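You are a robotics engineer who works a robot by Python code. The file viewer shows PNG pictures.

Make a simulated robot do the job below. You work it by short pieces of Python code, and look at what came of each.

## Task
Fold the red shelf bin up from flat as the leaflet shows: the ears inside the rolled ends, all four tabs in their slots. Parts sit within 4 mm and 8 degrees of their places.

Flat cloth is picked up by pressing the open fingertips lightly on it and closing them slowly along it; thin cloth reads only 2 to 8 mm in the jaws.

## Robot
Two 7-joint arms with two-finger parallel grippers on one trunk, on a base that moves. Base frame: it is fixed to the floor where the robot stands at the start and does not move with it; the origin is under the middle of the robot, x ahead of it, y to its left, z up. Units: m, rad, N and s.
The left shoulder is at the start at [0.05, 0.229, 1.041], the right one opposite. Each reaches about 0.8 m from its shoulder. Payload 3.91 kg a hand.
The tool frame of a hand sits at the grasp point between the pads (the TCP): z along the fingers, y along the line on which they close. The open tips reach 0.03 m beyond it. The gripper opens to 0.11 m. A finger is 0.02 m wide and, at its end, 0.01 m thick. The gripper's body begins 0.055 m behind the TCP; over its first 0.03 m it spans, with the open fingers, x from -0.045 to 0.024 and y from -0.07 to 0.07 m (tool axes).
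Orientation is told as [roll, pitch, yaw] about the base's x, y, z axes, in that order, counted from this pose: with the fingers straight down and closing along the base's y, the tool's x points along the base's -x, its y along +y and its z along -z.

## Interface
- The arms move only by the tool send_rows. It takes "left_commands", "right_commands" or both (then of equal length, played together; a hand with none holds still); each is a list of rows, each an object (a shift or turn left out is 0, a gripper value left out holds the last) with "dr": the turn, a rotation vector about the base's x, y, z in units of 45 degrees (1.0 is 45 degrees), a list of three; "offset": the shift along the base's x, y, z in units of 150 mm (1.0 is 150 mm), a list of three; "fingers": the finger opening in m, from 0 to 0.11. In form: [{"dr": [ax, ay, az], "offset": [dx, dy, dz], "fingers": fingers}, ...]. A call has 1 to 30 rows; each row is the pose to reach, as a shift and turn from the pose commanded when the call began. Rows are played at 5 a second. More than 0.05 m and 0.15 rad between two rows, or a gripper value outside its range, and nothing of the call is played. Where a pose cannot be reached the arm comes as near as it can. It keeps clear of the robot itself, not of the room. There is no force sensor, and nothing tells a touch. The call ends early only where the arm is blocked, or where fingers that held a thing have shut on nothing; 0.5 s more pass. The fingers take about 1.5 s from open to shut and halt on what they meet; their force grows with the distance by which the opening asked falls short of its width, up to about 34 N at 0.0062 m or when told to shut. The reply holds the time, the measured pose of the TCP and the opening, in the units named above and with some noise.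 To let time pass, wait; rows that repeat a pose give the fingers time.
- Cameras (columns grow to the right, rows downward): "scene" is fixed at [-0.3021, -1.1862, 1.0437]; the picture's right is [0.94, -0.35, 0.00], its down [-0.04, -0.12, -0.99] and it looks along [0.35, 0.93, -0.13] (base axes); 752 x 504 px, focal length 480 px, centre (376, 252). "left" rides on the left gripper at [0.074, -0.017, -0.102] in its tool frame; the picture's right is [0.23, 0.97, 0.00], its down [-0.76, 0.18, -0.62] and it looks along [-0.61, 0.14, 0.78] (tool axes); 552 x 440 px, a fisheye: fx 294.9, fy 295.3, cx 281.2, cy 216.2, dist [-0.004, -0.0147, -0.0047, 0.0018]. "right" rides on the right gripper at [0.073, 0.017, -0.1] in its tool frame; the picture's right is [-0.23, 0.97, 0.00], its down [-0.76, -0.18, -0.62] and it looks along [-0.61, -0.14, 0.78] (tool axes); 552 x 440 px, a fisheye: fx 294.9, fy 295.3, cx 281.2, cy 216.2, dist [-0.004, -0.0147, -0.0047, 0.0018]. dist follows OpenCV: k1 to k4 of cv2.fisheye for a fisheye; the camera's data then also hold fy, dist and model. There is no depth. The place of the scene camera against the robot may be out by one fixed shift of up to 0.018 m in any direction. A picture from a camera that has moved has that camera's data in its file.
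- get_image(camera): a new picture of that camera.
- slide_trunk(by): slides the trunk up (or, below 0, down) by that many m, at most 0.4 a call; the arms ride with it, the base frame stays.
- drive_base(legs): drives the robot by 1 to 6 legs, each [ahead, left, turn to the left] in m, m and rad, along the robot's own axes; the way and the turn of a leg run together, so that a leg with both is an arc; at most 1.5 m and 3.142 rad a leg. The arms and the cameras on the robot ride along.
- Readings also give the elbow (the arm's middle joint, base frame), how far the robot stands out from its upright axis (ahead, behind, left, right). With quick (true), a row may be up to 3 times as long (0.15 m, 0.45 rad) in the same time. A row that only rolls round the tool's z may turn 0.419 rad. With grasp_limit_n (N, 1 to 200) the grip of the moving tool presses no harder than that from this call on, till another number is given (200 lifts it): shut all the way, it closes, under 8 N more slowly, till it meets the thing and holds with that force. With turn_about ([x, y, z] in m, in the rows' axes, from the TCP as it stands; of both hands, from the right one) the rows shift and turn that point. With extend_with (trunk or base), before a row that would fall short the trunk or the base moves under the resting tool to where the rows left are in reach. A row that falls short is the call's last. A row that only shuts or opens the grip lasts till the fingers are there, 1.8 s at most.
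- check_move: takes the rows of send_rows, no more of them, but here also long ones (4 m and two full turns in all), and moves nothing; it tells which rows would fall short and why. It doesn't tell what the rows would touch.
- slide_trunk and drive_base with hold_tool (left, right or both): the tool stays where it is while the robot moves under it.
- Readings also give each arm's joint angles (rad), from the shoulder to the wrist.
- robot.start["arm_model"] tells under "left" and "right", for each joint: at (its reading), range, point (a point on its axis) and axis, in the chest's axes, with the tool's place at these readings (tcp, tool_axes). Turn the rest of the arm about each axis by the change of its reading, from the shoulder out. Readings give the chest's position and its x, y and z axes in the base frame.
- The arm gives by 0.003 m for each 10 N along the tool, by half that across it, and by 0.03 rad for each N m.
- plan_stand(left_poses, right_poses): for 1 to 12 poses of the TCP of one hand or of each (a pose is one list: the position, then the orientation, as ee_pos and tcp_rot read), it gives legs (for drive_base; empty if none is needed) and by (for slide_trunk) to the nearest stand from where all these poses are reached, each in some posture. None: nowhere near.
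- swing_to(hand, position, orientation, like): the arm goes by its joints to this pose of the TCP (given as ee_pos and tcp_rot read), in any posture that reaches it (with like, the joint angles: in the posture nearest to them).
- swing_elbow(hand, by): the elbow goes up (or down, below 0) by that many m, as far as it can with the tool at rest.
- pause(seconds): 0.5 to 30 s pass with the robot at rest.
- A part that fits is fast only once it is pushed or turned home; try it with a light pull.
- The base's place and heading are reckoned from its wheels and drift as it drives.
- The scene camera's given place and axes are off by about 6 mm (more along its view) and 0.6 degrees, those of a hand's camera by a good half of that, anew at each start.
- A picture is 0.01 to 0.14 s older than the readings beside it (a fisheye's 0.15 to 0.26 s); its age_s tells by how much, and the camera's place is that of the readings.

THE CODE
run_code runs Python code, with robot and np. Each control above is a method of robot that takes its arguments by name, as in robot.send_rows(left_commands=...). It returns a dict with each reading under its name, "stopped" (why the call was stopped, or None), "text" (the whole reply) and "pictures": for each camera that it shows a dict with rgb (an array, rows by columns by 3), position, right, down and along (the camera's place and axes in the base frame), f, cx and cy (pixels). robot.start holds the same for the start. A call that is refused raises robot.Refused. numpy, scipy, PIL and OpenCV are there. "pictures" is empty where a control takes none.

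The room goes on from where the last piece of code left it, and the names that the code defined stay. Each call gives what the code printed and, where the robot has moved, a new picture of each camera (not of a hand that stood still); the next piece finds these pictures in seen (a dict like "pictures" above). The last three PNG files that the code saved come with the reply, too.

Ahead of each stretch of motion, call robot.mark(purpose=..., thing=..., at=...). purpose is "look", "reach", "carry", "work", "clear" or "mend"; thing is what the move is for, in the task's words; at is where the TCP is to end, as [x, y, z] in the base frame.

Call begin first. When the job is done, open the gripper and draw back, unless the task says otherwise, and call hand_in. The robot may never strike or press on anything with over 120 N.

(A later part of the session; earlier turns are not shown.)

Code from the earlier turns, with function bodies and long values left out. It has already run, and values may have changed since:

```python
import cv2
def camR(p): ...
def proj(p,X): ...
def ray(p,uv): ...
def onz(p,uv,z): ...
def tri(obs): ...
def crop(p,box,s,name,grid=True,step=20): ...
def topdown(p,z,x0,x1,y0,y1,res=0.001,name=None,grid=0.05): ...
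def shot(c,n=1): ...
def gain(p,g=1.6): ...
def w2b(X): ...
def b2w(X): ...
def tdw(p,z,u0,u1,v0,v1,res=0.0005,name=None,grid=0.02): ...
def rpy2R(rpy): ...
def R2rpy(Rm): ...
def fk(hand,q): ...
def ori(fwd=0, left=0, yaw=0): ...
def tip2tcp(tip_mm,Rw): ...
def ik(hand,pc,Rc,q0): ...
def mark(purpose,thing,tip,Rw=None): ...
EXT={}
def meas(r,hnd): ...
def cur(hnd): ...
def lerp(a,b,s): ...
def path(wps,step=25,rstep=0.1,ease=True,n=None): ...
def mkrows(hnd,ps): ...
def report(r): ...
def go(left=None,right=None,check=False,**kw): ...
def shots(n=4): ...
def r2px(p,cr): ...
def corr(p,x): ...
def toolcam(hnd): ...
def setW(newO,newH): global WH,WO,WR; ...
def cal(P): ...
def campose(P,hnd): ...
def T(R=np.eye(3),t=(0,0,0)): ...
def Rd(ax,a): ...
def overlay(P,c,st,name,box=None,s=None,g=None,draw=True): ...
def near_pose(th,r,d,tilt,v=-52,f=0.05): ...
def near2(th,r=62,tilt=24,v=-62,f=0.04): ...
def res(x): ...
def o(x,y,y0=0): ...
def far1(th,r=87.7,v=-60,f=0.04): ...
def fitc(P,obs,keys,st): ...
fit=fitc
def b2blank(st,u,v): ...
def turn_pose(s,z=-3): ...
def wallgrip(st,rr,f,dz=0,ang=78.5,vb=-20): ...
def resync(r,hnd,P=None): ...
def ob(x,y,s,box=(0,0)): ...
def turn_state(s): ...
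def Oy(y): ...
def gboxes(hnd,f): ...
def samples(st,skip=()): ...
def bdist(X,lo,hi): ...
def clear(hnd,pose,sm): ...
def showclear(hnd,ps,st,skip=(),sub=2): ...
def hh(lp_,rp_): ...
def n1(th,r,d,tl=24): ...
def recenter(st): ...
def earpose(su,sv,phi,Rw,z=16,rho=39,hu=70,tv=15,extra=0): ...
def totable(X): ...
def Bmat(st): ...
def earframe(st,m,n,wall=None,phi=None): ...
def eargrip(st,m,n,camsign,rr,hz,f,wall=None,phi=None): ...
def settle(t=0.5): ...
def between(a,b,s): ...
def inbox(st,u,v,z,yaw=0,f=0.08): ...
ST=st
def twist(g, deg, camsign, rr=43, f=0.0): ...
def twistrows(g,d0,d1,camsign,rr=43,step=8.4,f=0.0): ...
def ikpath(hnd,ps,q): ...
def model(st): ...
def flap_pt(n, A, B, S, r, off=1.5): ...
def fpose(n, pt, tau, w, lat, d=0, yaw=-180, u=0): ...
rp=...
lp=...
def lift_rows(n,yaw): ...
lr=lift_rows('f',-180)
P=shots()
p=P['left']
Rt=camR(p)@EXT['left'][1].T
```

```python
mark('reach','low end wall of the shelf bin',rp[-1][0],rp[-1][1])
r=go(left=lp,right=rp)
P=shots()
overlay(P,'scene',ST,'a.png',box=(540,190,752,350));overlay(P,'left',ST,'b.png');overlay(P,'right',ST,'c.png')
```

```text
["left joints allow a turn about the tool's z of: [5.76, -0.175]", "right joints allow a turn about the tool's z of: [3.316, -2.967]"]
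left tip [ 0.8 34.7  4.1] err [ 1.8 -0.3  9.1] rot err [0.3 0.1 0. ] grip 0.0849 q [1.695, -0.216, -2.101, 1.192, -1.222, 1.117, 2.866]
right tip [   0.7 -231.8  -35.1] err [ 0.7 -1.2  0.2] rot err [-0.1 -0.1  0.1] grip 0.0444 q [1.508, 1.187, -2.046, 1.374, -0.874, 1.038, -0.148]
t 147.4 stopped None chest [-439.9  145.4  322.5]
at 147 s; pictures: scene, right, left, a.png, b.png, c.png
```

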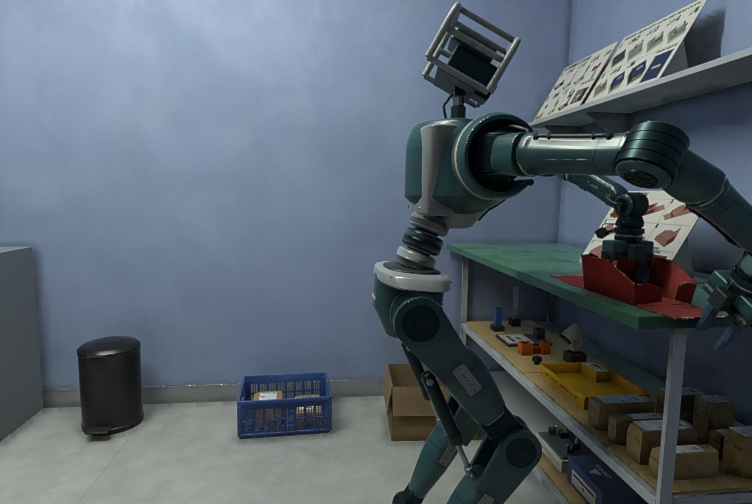

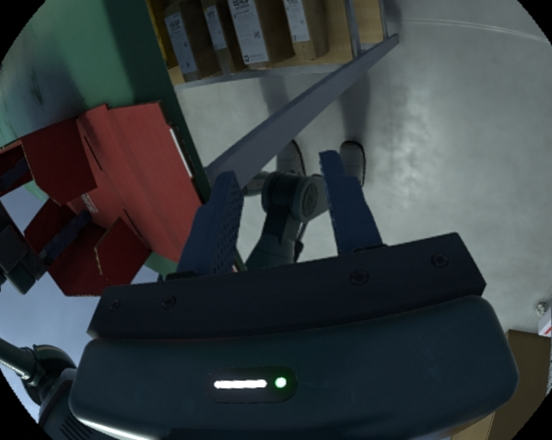

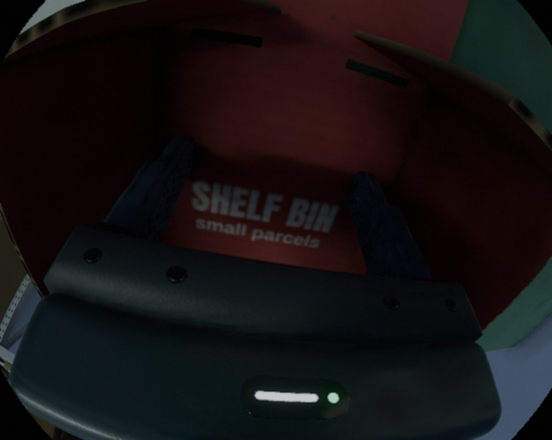

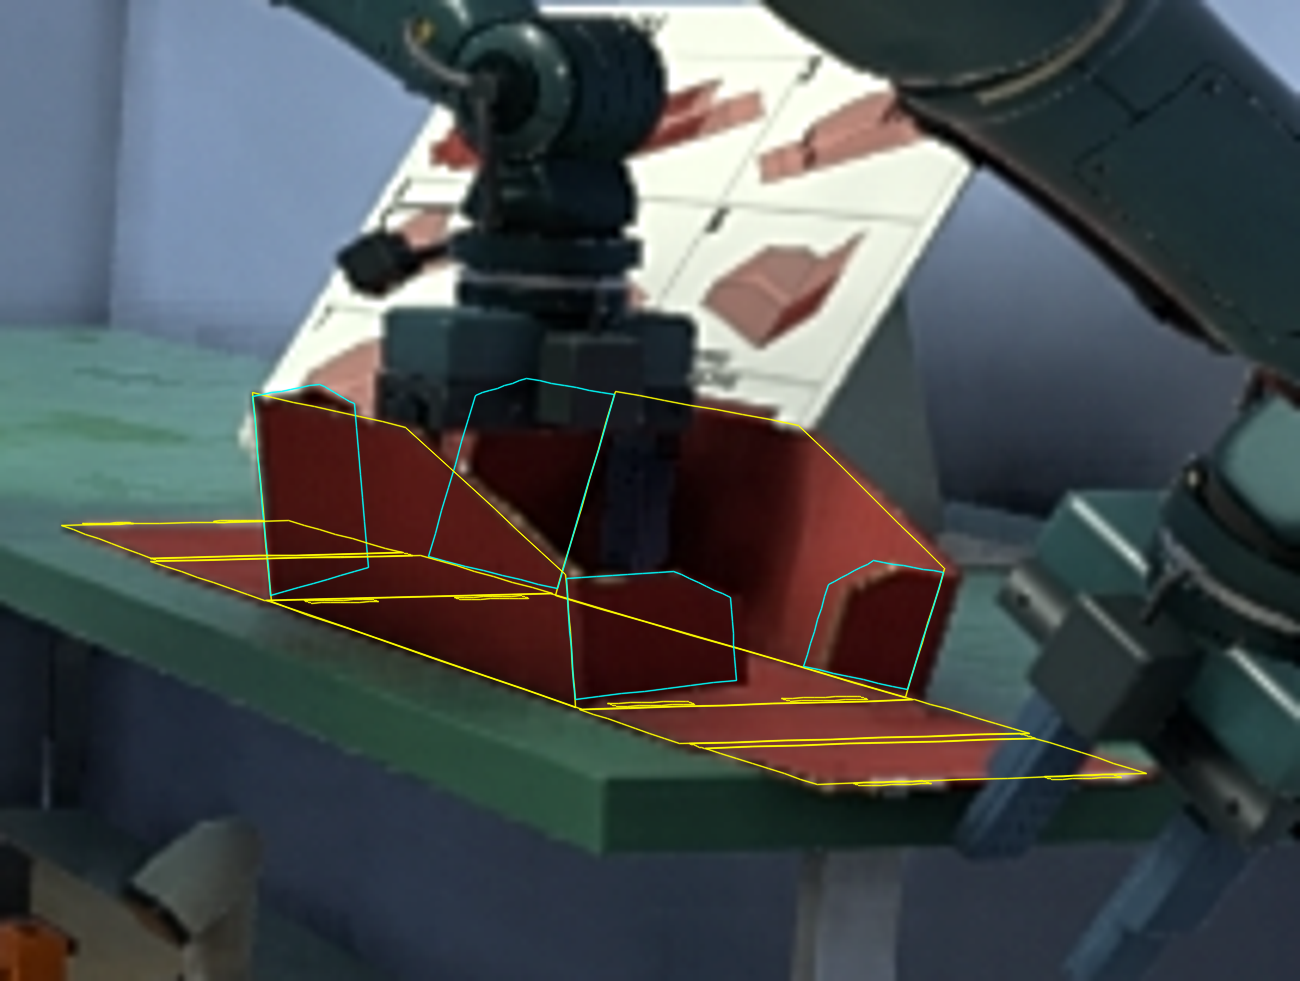

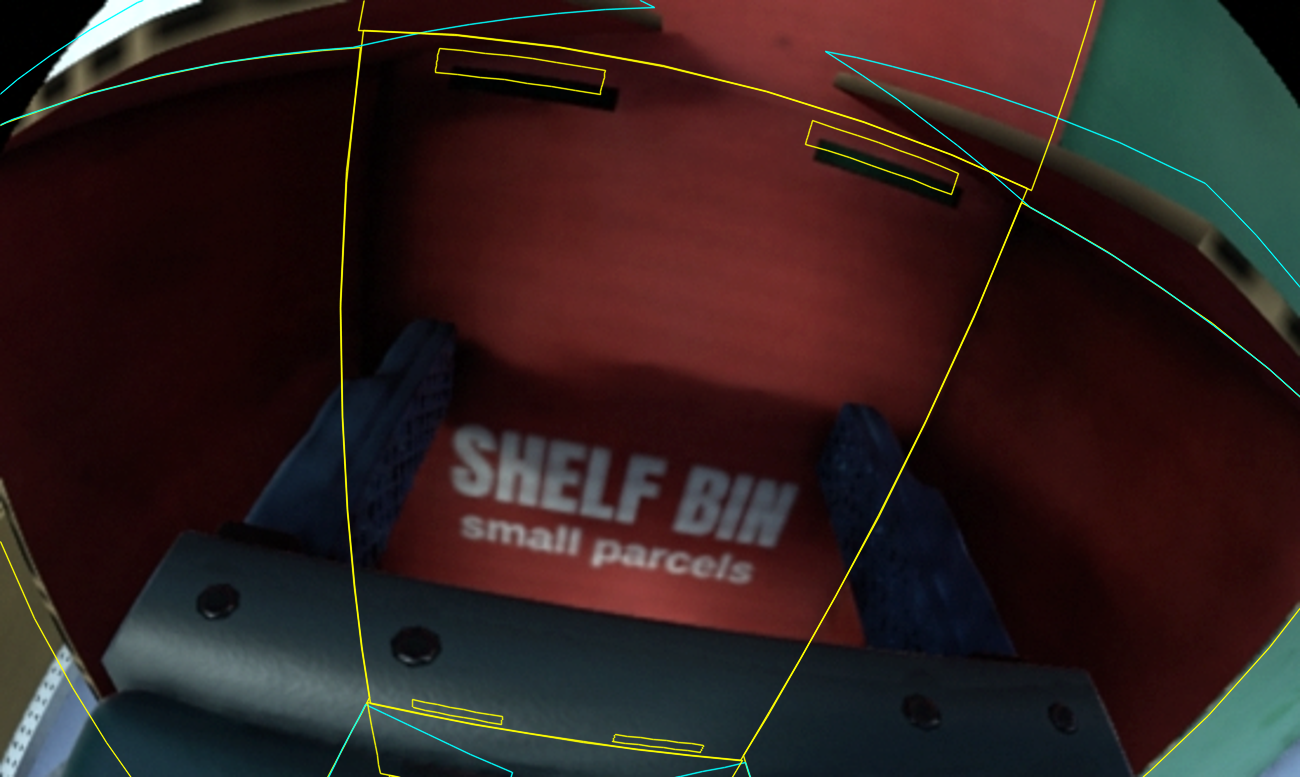

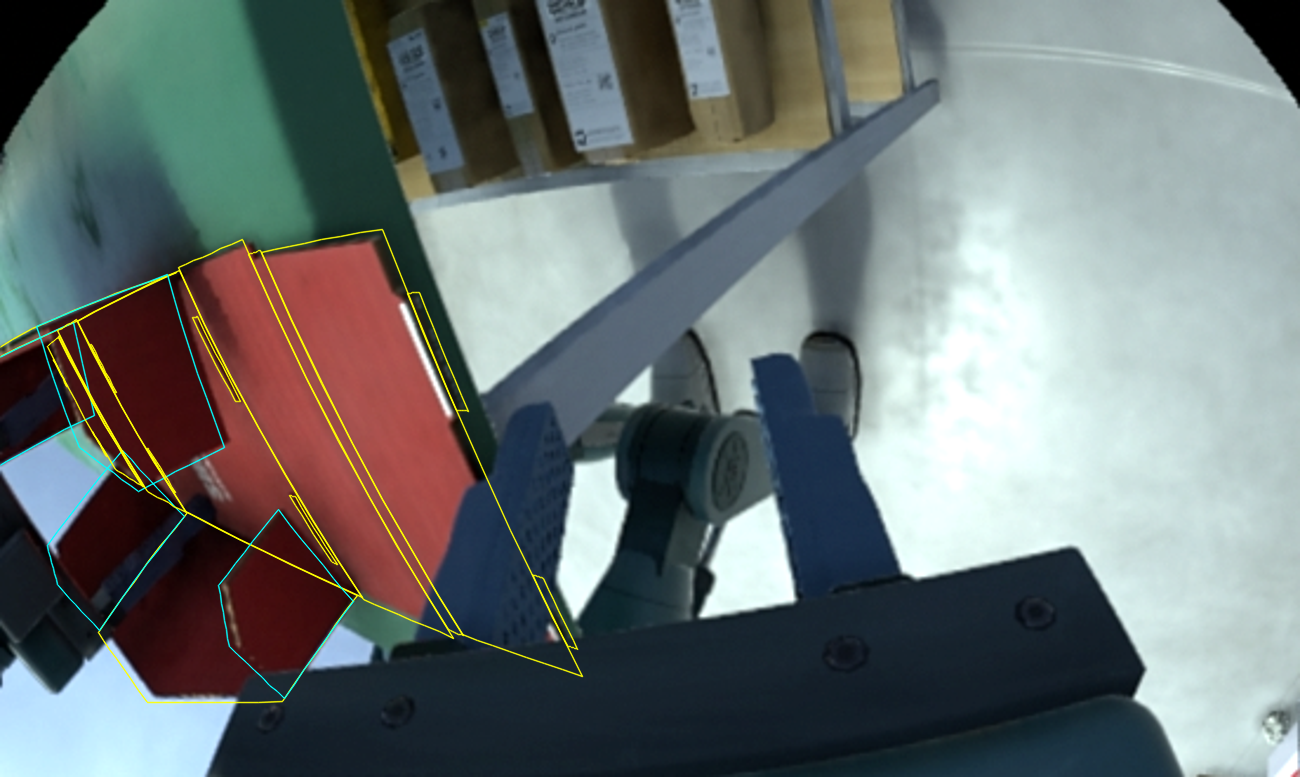

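```python
lr2=[(p[0]+np.array([0,1.5 if i<7 else 0,0]),p[1],p[2]) for i,p in enumerate(lr)]
mark('work','low end wall of the shelf bin',lr2[-1][0],lr2[-1][1])
r=go(right=lr2)
P=shots()
S1=dict(ST,fA=90,fB=30,fC=30,eFN=88,eFF=88)
overlay(P,'scene',S1,'a.png',box=(560,200,752,340));overlay(P,'right',S1,'c.png')
```

```text
["right joints allow a turn about the tool's z of: [2.618, -3.491]"]
left tip [ 0.8 34.6  4.1] err [ 1.8 -0.4  9.1] rot err [0.3 0.1 0. ] grip 0.0849 q [1.693, -0.216, -2.103, 1.19, -1.223, 1.115, 2.866]
right tip [  0.7 -92.6  69.8] err [0.7 0.  2.2] rot err [-0.1 -0.3 -0.2] grip 0.0437 q [1.775, 1.107, -2.004, 1.819, -1.159, 1.051, 0.539]
t 150.5 stopped None chest [-440.1  146.6  324.4]
at 151 s; pictures: scene, right, a.png, c.png
```

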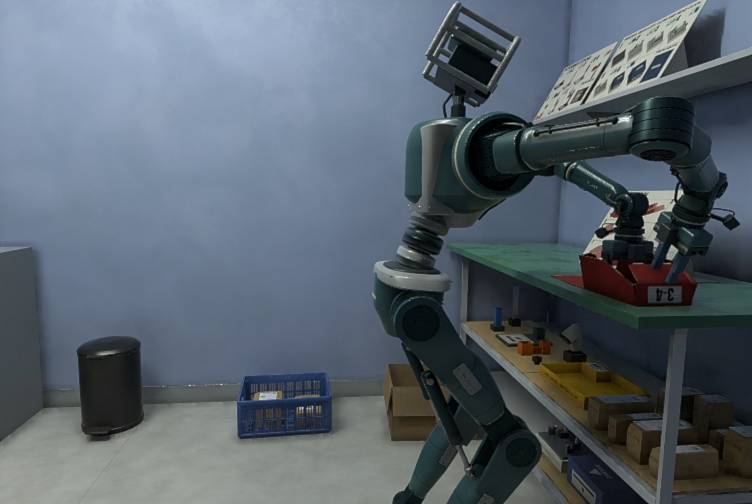

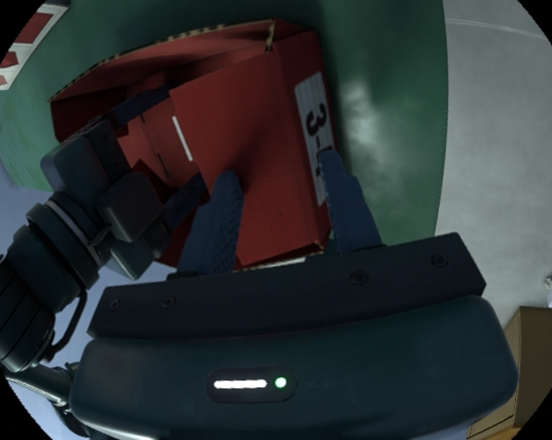

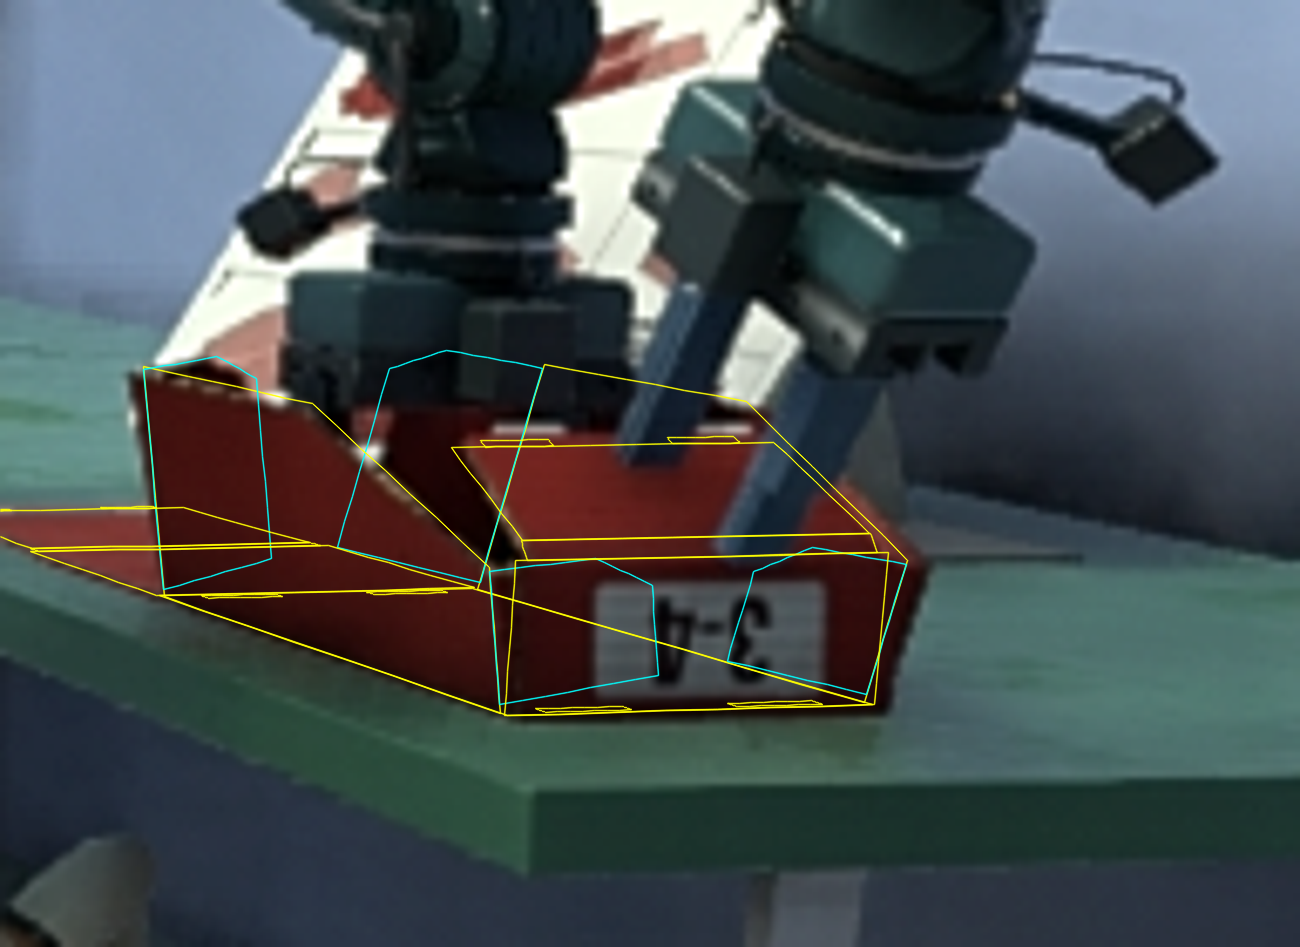

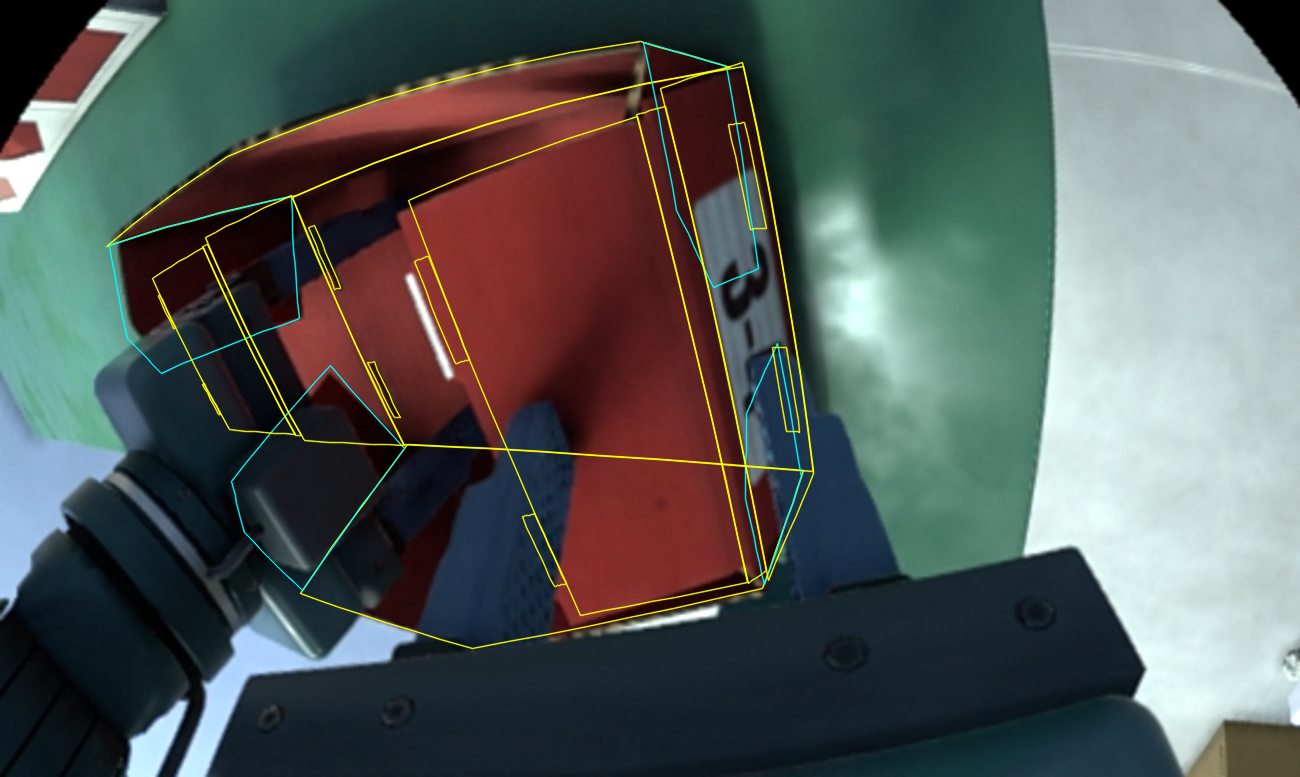

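```python
P=shots(6)
overlay(P,'scene',S1,'a.png',box=(570,235,720,320),draw=False,g=2.2);overlay(P,'right',S1,'b.png',draw=False,g=2.3)
overlay(P,'right',S1,'c.png',box=(220,0,350,110),draw=False,g=3)
print(campose(P,'right'),cur('right')[0])
```

```text
[ -1.4234 -91.1624  69.3616] [  0.     -92.5803  67.5956]
at 151 s; pictures: a.png, b.png, c.png
```

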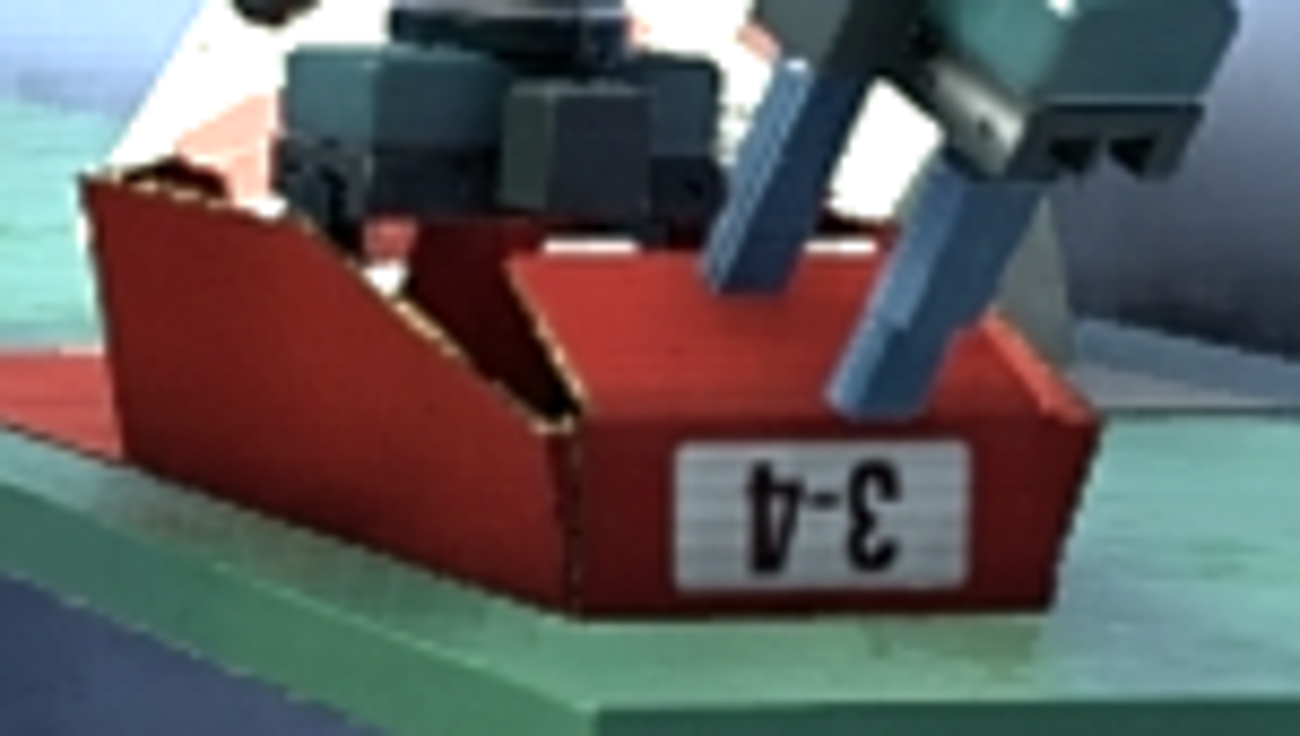

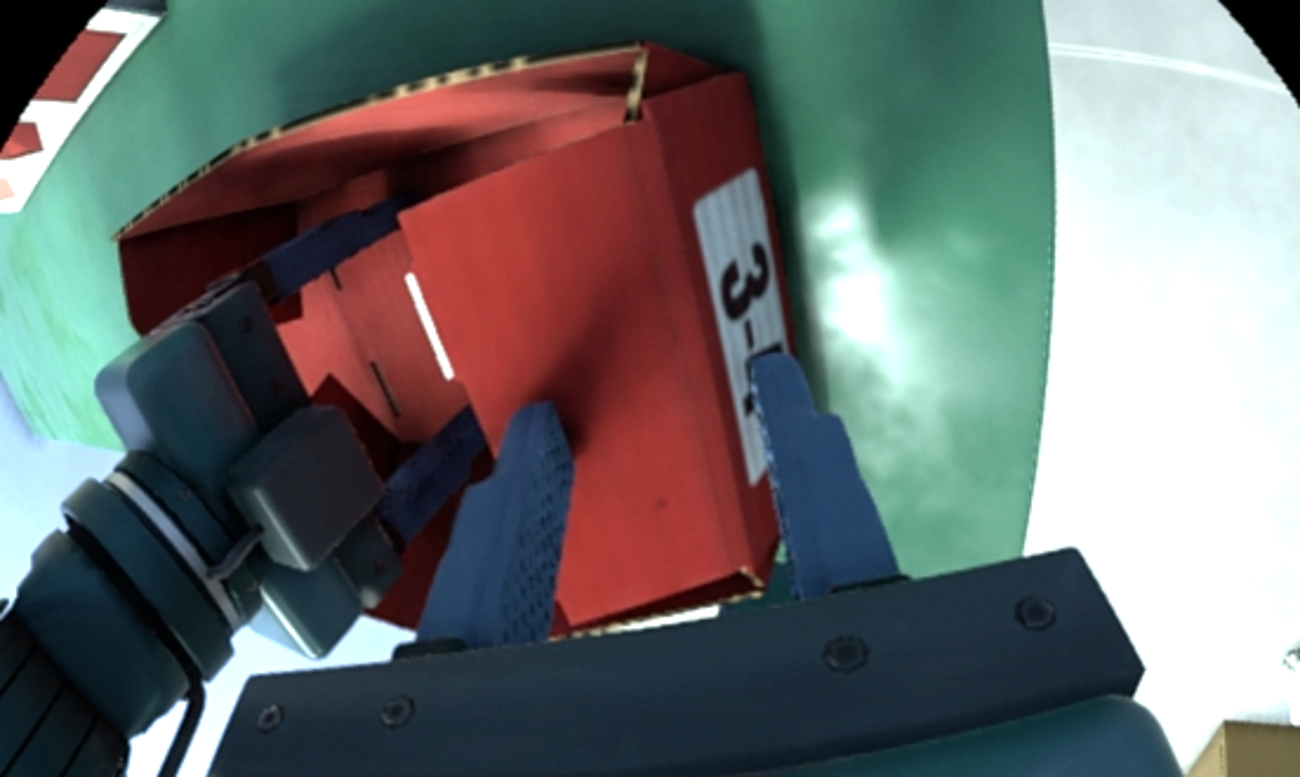

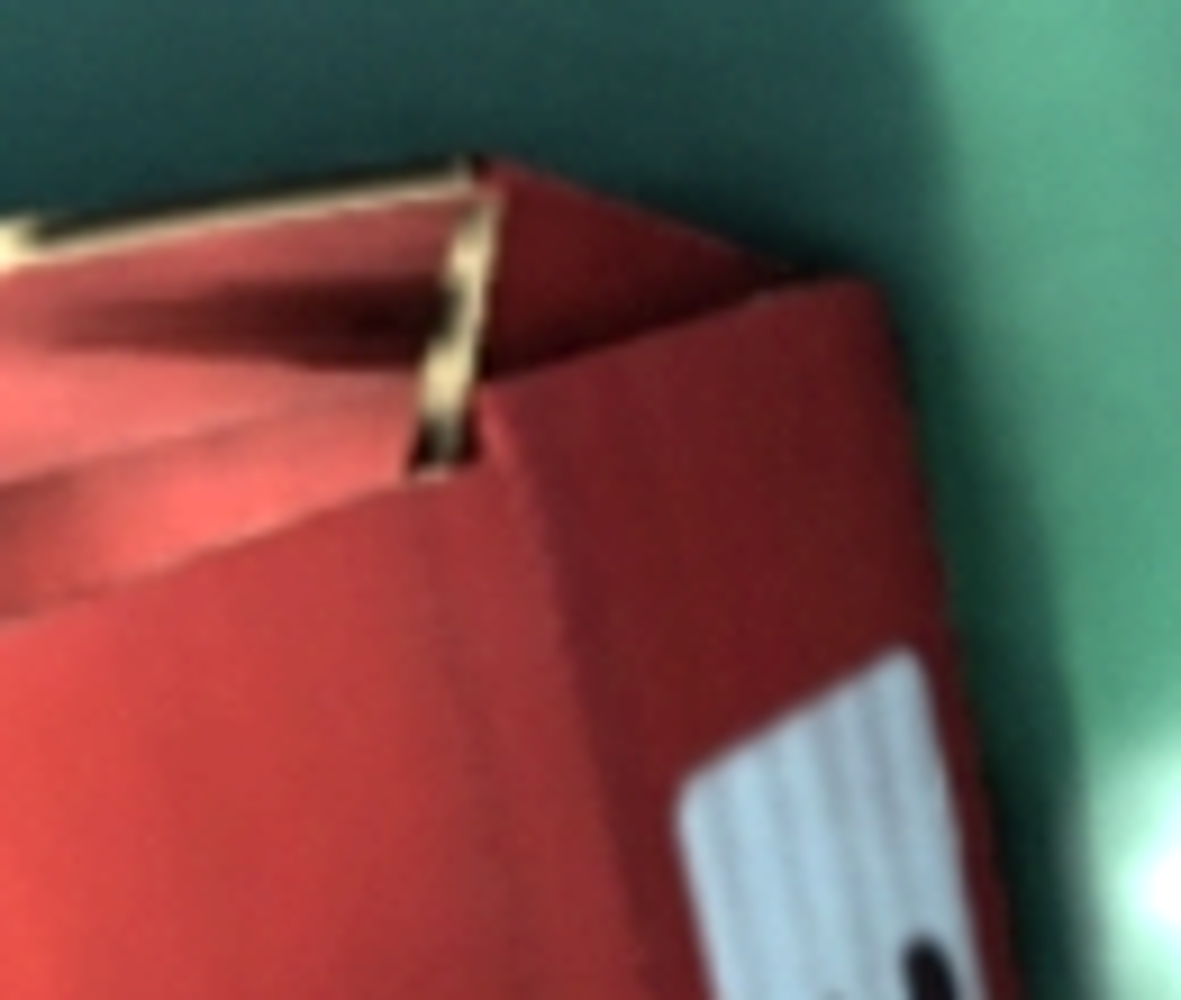

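```python
obs=[('right','fA',0,o(742,72)),('right','fA',3,o(643,102)),('right','fC',3,o(399,214)),('right','fC',0,o(625,123)),('right','fC',1,o(738,572)),('right','fA',2,o(760,585)),('right','N',3,o(642,47)),('right','N',1,o(116,238)),('right','tf-1','c',o(429,326)),('right','sBF','c',o(385,390))]
S2=dict(S1);S2.update(fit(P,obs,['u','v','yaw','fA','fB','fC','N'],S1))
overlay(P,'right',S2,'b.png',g=2.3);overlay(P,'scene',dict(S2,F=77),'a.png',box=(570,235,720,320),g=2.2)
```

```text
{'u': -2.0, 'v': 0.1, 'yaw': -180.0, 'fA': 93.7, 'fB': 78.6, 'fC': -33.5, 'N': 74.5} [ 0.8 -1.   2.3 -0.8  0.   0.3 -1.2  1.6 -2.2 -0.1 -0.9 -0.8 -0.4 -1.5 -3.8  2.   2.1 -0.   0.2  1.6]
at 151 s; pictures: b.png, a.png
```

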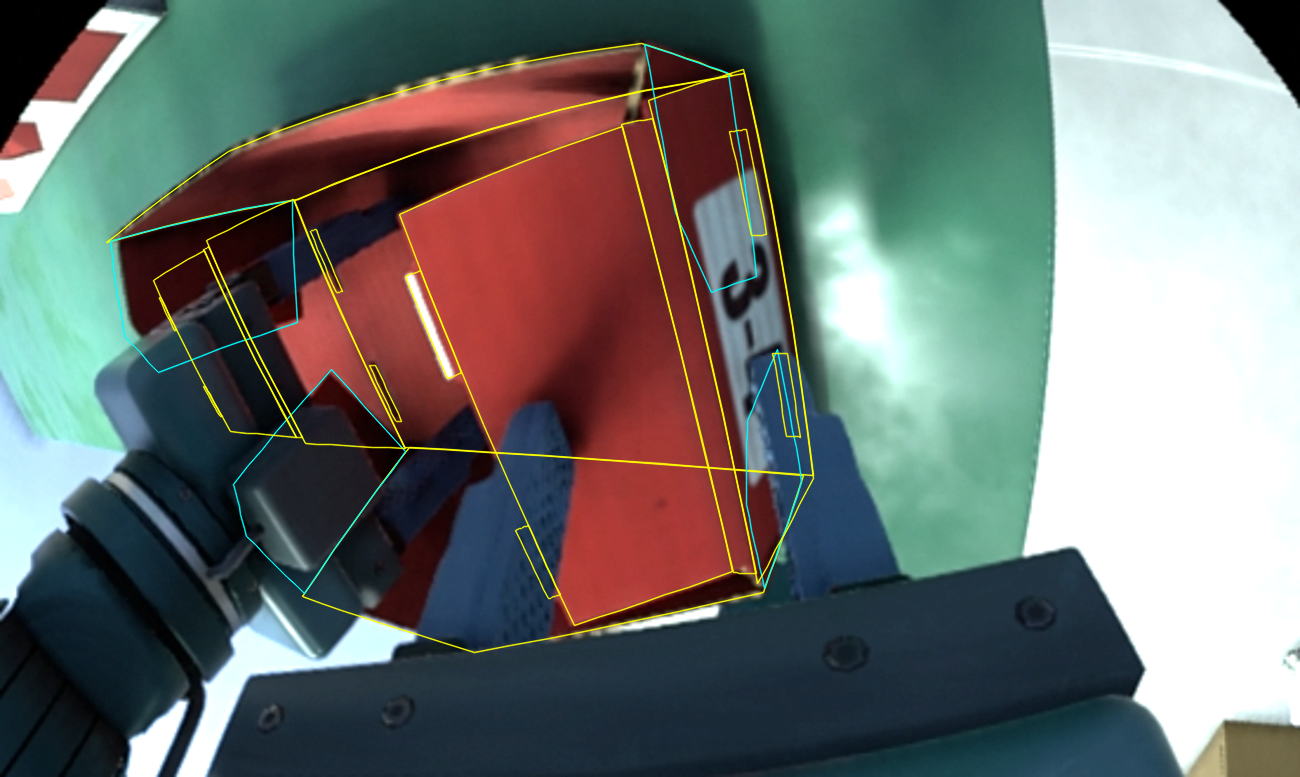

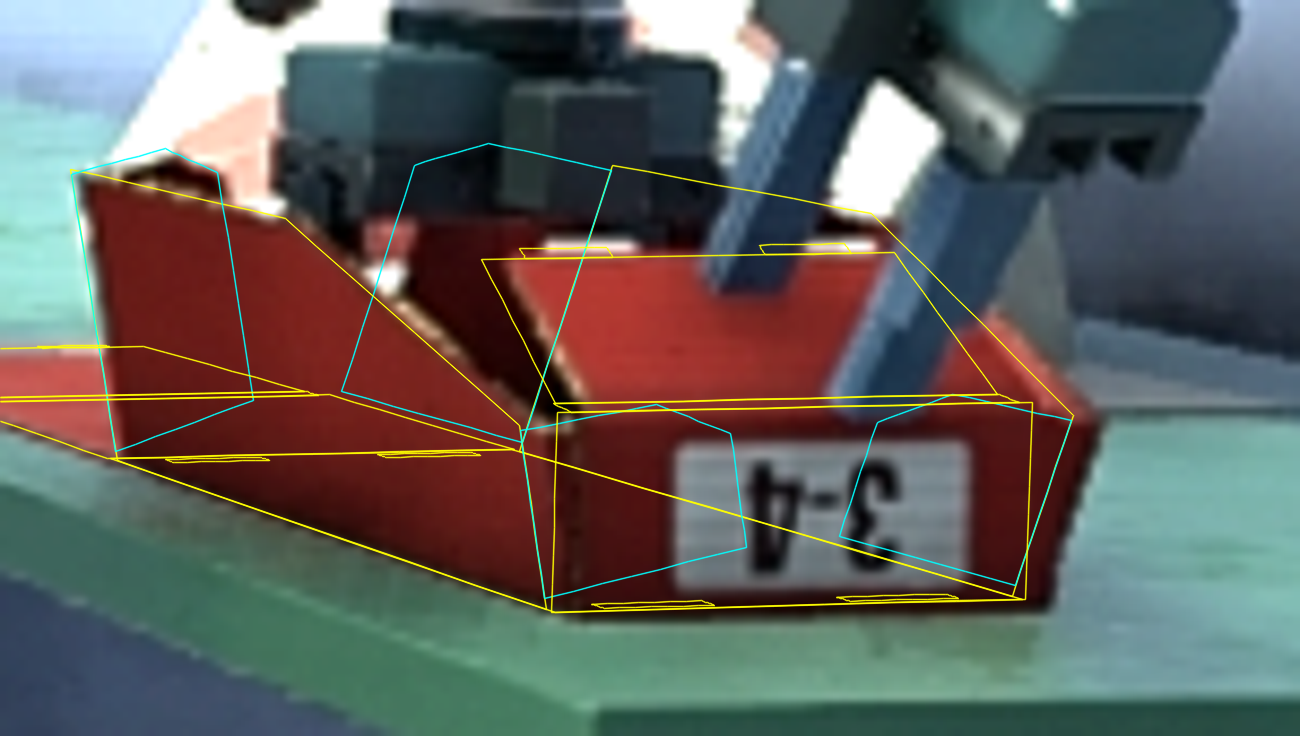

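```python
def roll_pose(n,A,B,S,r,tau,back=2.3,yaw=-180,w=None,u=0):
    pt=flap_pt(n,A,B,S,r)
    if w is None: w=(pt[0]+back)/np.cos(np.radians(tau))
    return fpose(n,pt,tau,w,0,0.5,yaw,u)
rr=[roll_pose('f',91,35,70,32,25,w=44),roll_pose('f',90,42,84,31.5,25),roll_pose('f',90,49,98,31,24),roll_pose('f',90,56,112,31,21),roll_pose('f',90,62,124,31,17)]
for p in rr:
    l=p[1][:,1]*p[2]*500;print(np.round(p[0],1),round(p[2],4),np.round(p[0]+l,1),np.round(p[0]-l,1),hh(cur('left'),p))
mark('work','inner panel of the low end wall',rr[-1][0],rr[-1][1])
r=go(right=rr)
P=shots()
S3=dict(S2,fA=90,fB=62,fC=62,F=79)
overlay(P,'scene',S3,'a.png',box=(570,225,720,320),g=2.0);overlay(P,'right',S3,'b.png',g=2.3);overlay(P,'right',S3,'c.png',g=2.3,draw=False)
```

```text
[  0.  -87.4  61.2] 0.044 [   0.  -107.4   51.9] [ -0.  -67.5  70.5] 49
[  0.  -85.5  54.1] 0.0421 [   0.  -104.6   45.2] [ -0.  -66.4  63. ] 49
[  0.  -85.4  46.2] 0.0421 [   0.  -104.6   37.7] [ -0.  -66.1  54.8] 47
[  0.  -85.9  39.5] 0.0401 [   0.  -104.6   32.4] [ -0.  -67.2  46.7] 41
[  0.  -87.1  34.9] 0.0366 [   0.  -104.7   29.5] [ -0.  -69.6  40.2] 35
["right joints allow a turn about the tool's z of: [2.443, -3.665]"]
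left tip [ 0.8 34.7  4.1] err [ 1.8 -0.3  9.1] rot err [0.2 0.1 0. ] grip 0.0849 q [1.688, -0.218, -2.103, 1.183, -1.223, 1.115, 2.861]
right tip [  1.  -86.1  48.8] err [ 1.   1.  13.9] rot err [ 1.2 -0.4 -0. ] grip 0.0378 q [1.766, 1.025, -2.044, 1.833, -1.29, 1.038, 0.668]
t 151.9 stopped None chest [-442.6  146.5  322.5]
at 152 s; pictures: scene, right, a.png, b.png, c.png
```

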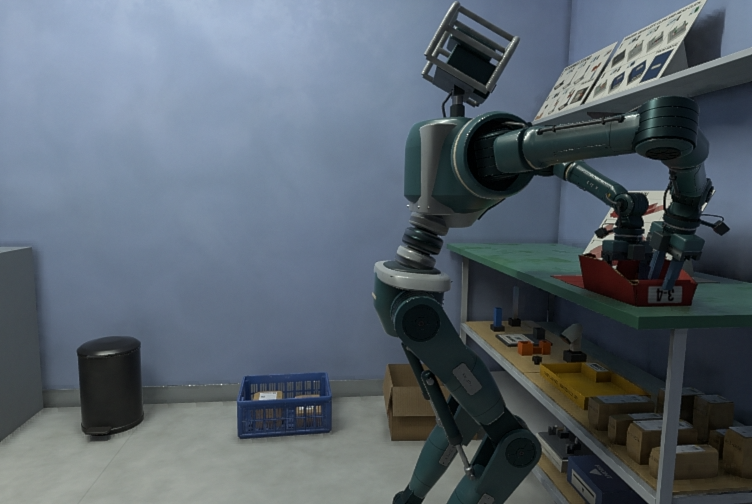

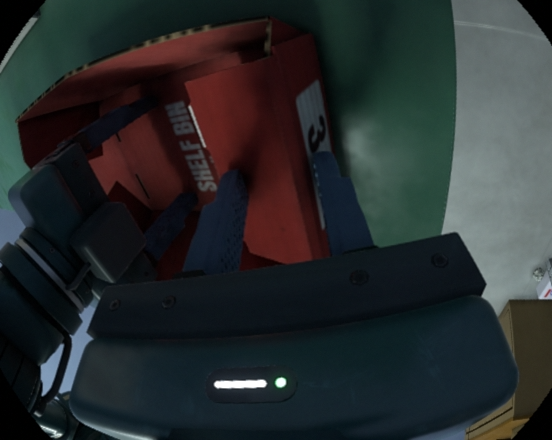

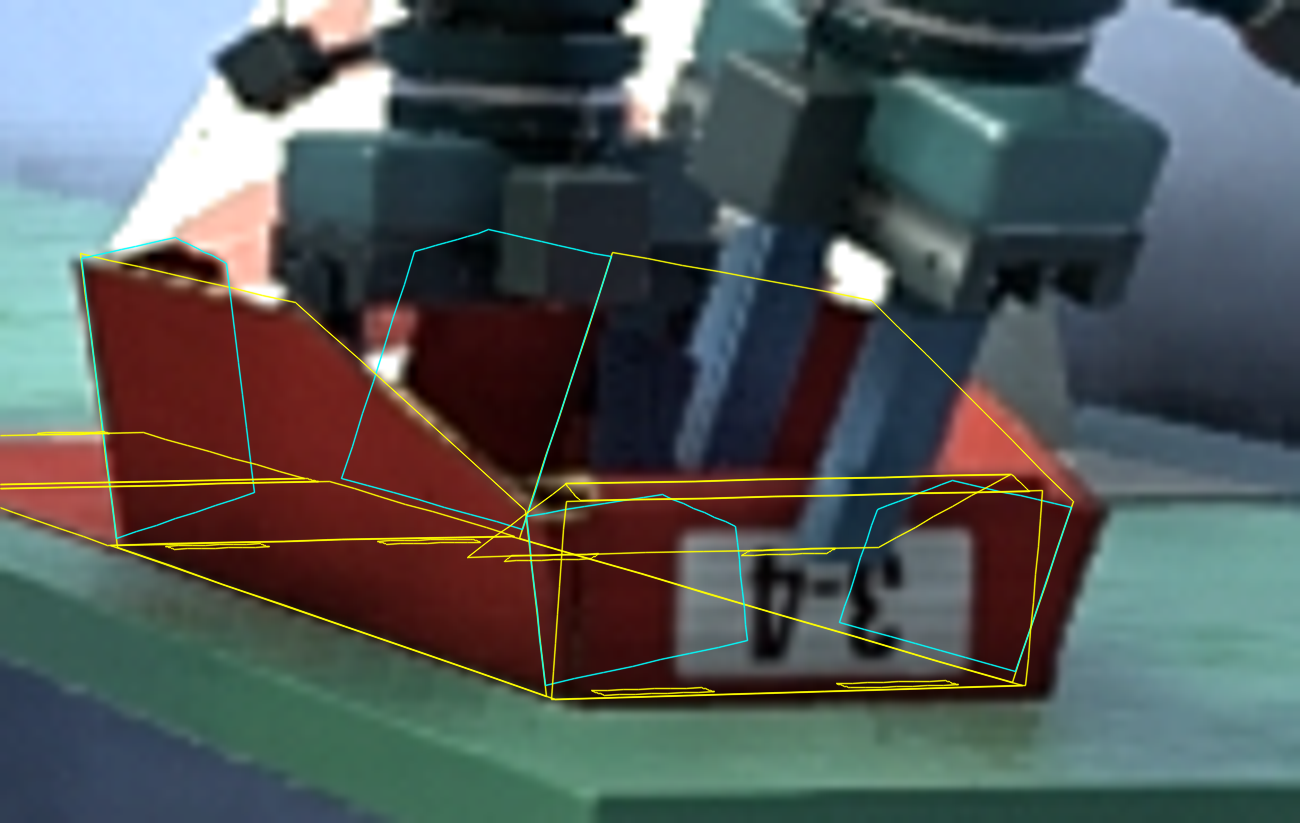

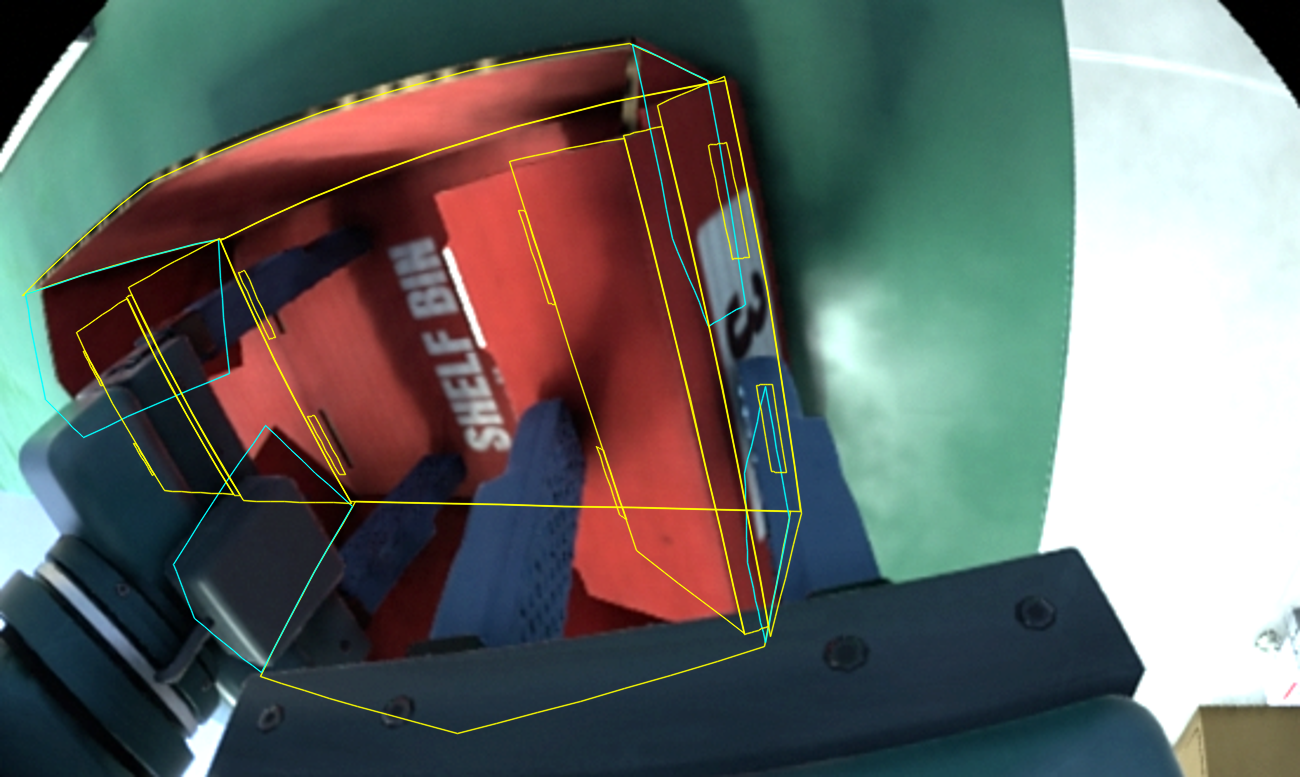

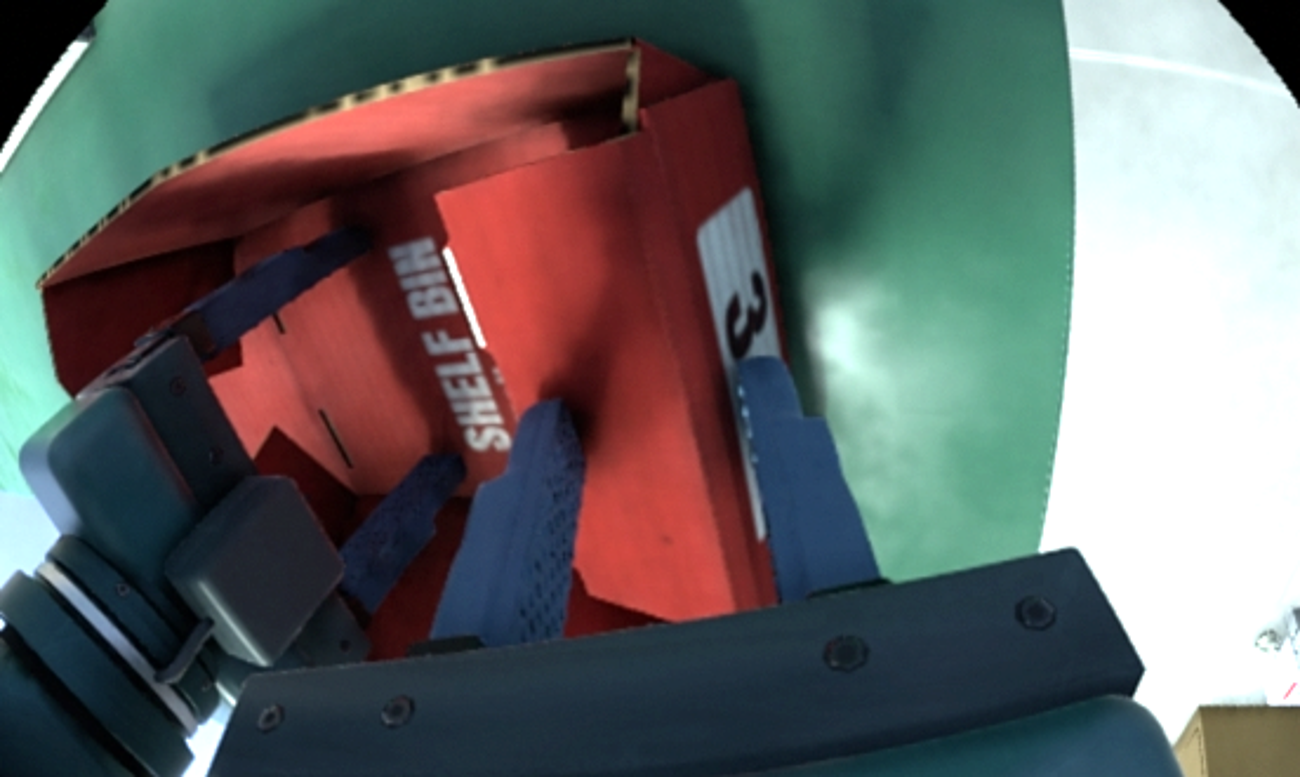

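```python
P=shots(6);print(campose(P,'right'),campose(P,'left'))
obs=[('right','fA',0,o(733,81)),('right','fA',3,o(642,111)),('right','fC',3,o(438,195)),('right','fC',0,o(625,136)),('right','fC',2,o(588,593)),('right','N',3,o(633,44)),('right','N',1,o(40,286)),('right','tf-1','c',o(464,298)),('right','sBF','c',o(336,438))]
S3=dict(S2,fB=45,fC=55);S3.update(fit(P,obs,['u','v','yaw','dz','fA','fC','N'],S3))
S3b=dict(S2,fB=45,fC=55);S3b.update(fit(P,obs,['u','v','yaw','fA','fC','N'],S3b))
overlay(P,'right',S3,'b.png',g=2.3);overlay(P,'right',S3,'c.png',box=(220,0,350,110),draw=False,g=3);overlay(P,'scene',S3,'a.png',box=(610,255,710,315),g=2.6,draw=False)
```

```text
[ -1.7296 -84.4252  48.56  ] [ 2.9636 33.8227  2.5944]
{'u': -3.4, 'v': 1.1, 'yaw': -179.8, 'dz': -6.7, 'fA': 93.3, 'fC': 47.6, 'N': 73.7} [-2.7 -1.1  3.1 -1.  -1.6  0.8 -1.8  2.   0.  -1.7  1.7 -0.1 -0.8  0.   0.6 -0.1  0.5  0.7]
{'u': -2.1, 'v': -1.3, 'yaw': -180.2, 'fA': 93.7, 'fC': 51.9, 'N': 73.9} [-0.8 -1.6  2.9 -0.8 -1.2 -0.3 -3.   2.9  0.7  0.7  2.2 -1.5 -7.4  2.2  1.3 -0.1 -3.1  3.1]
at 152 s; pictures: b.png, c.png, a.png
```

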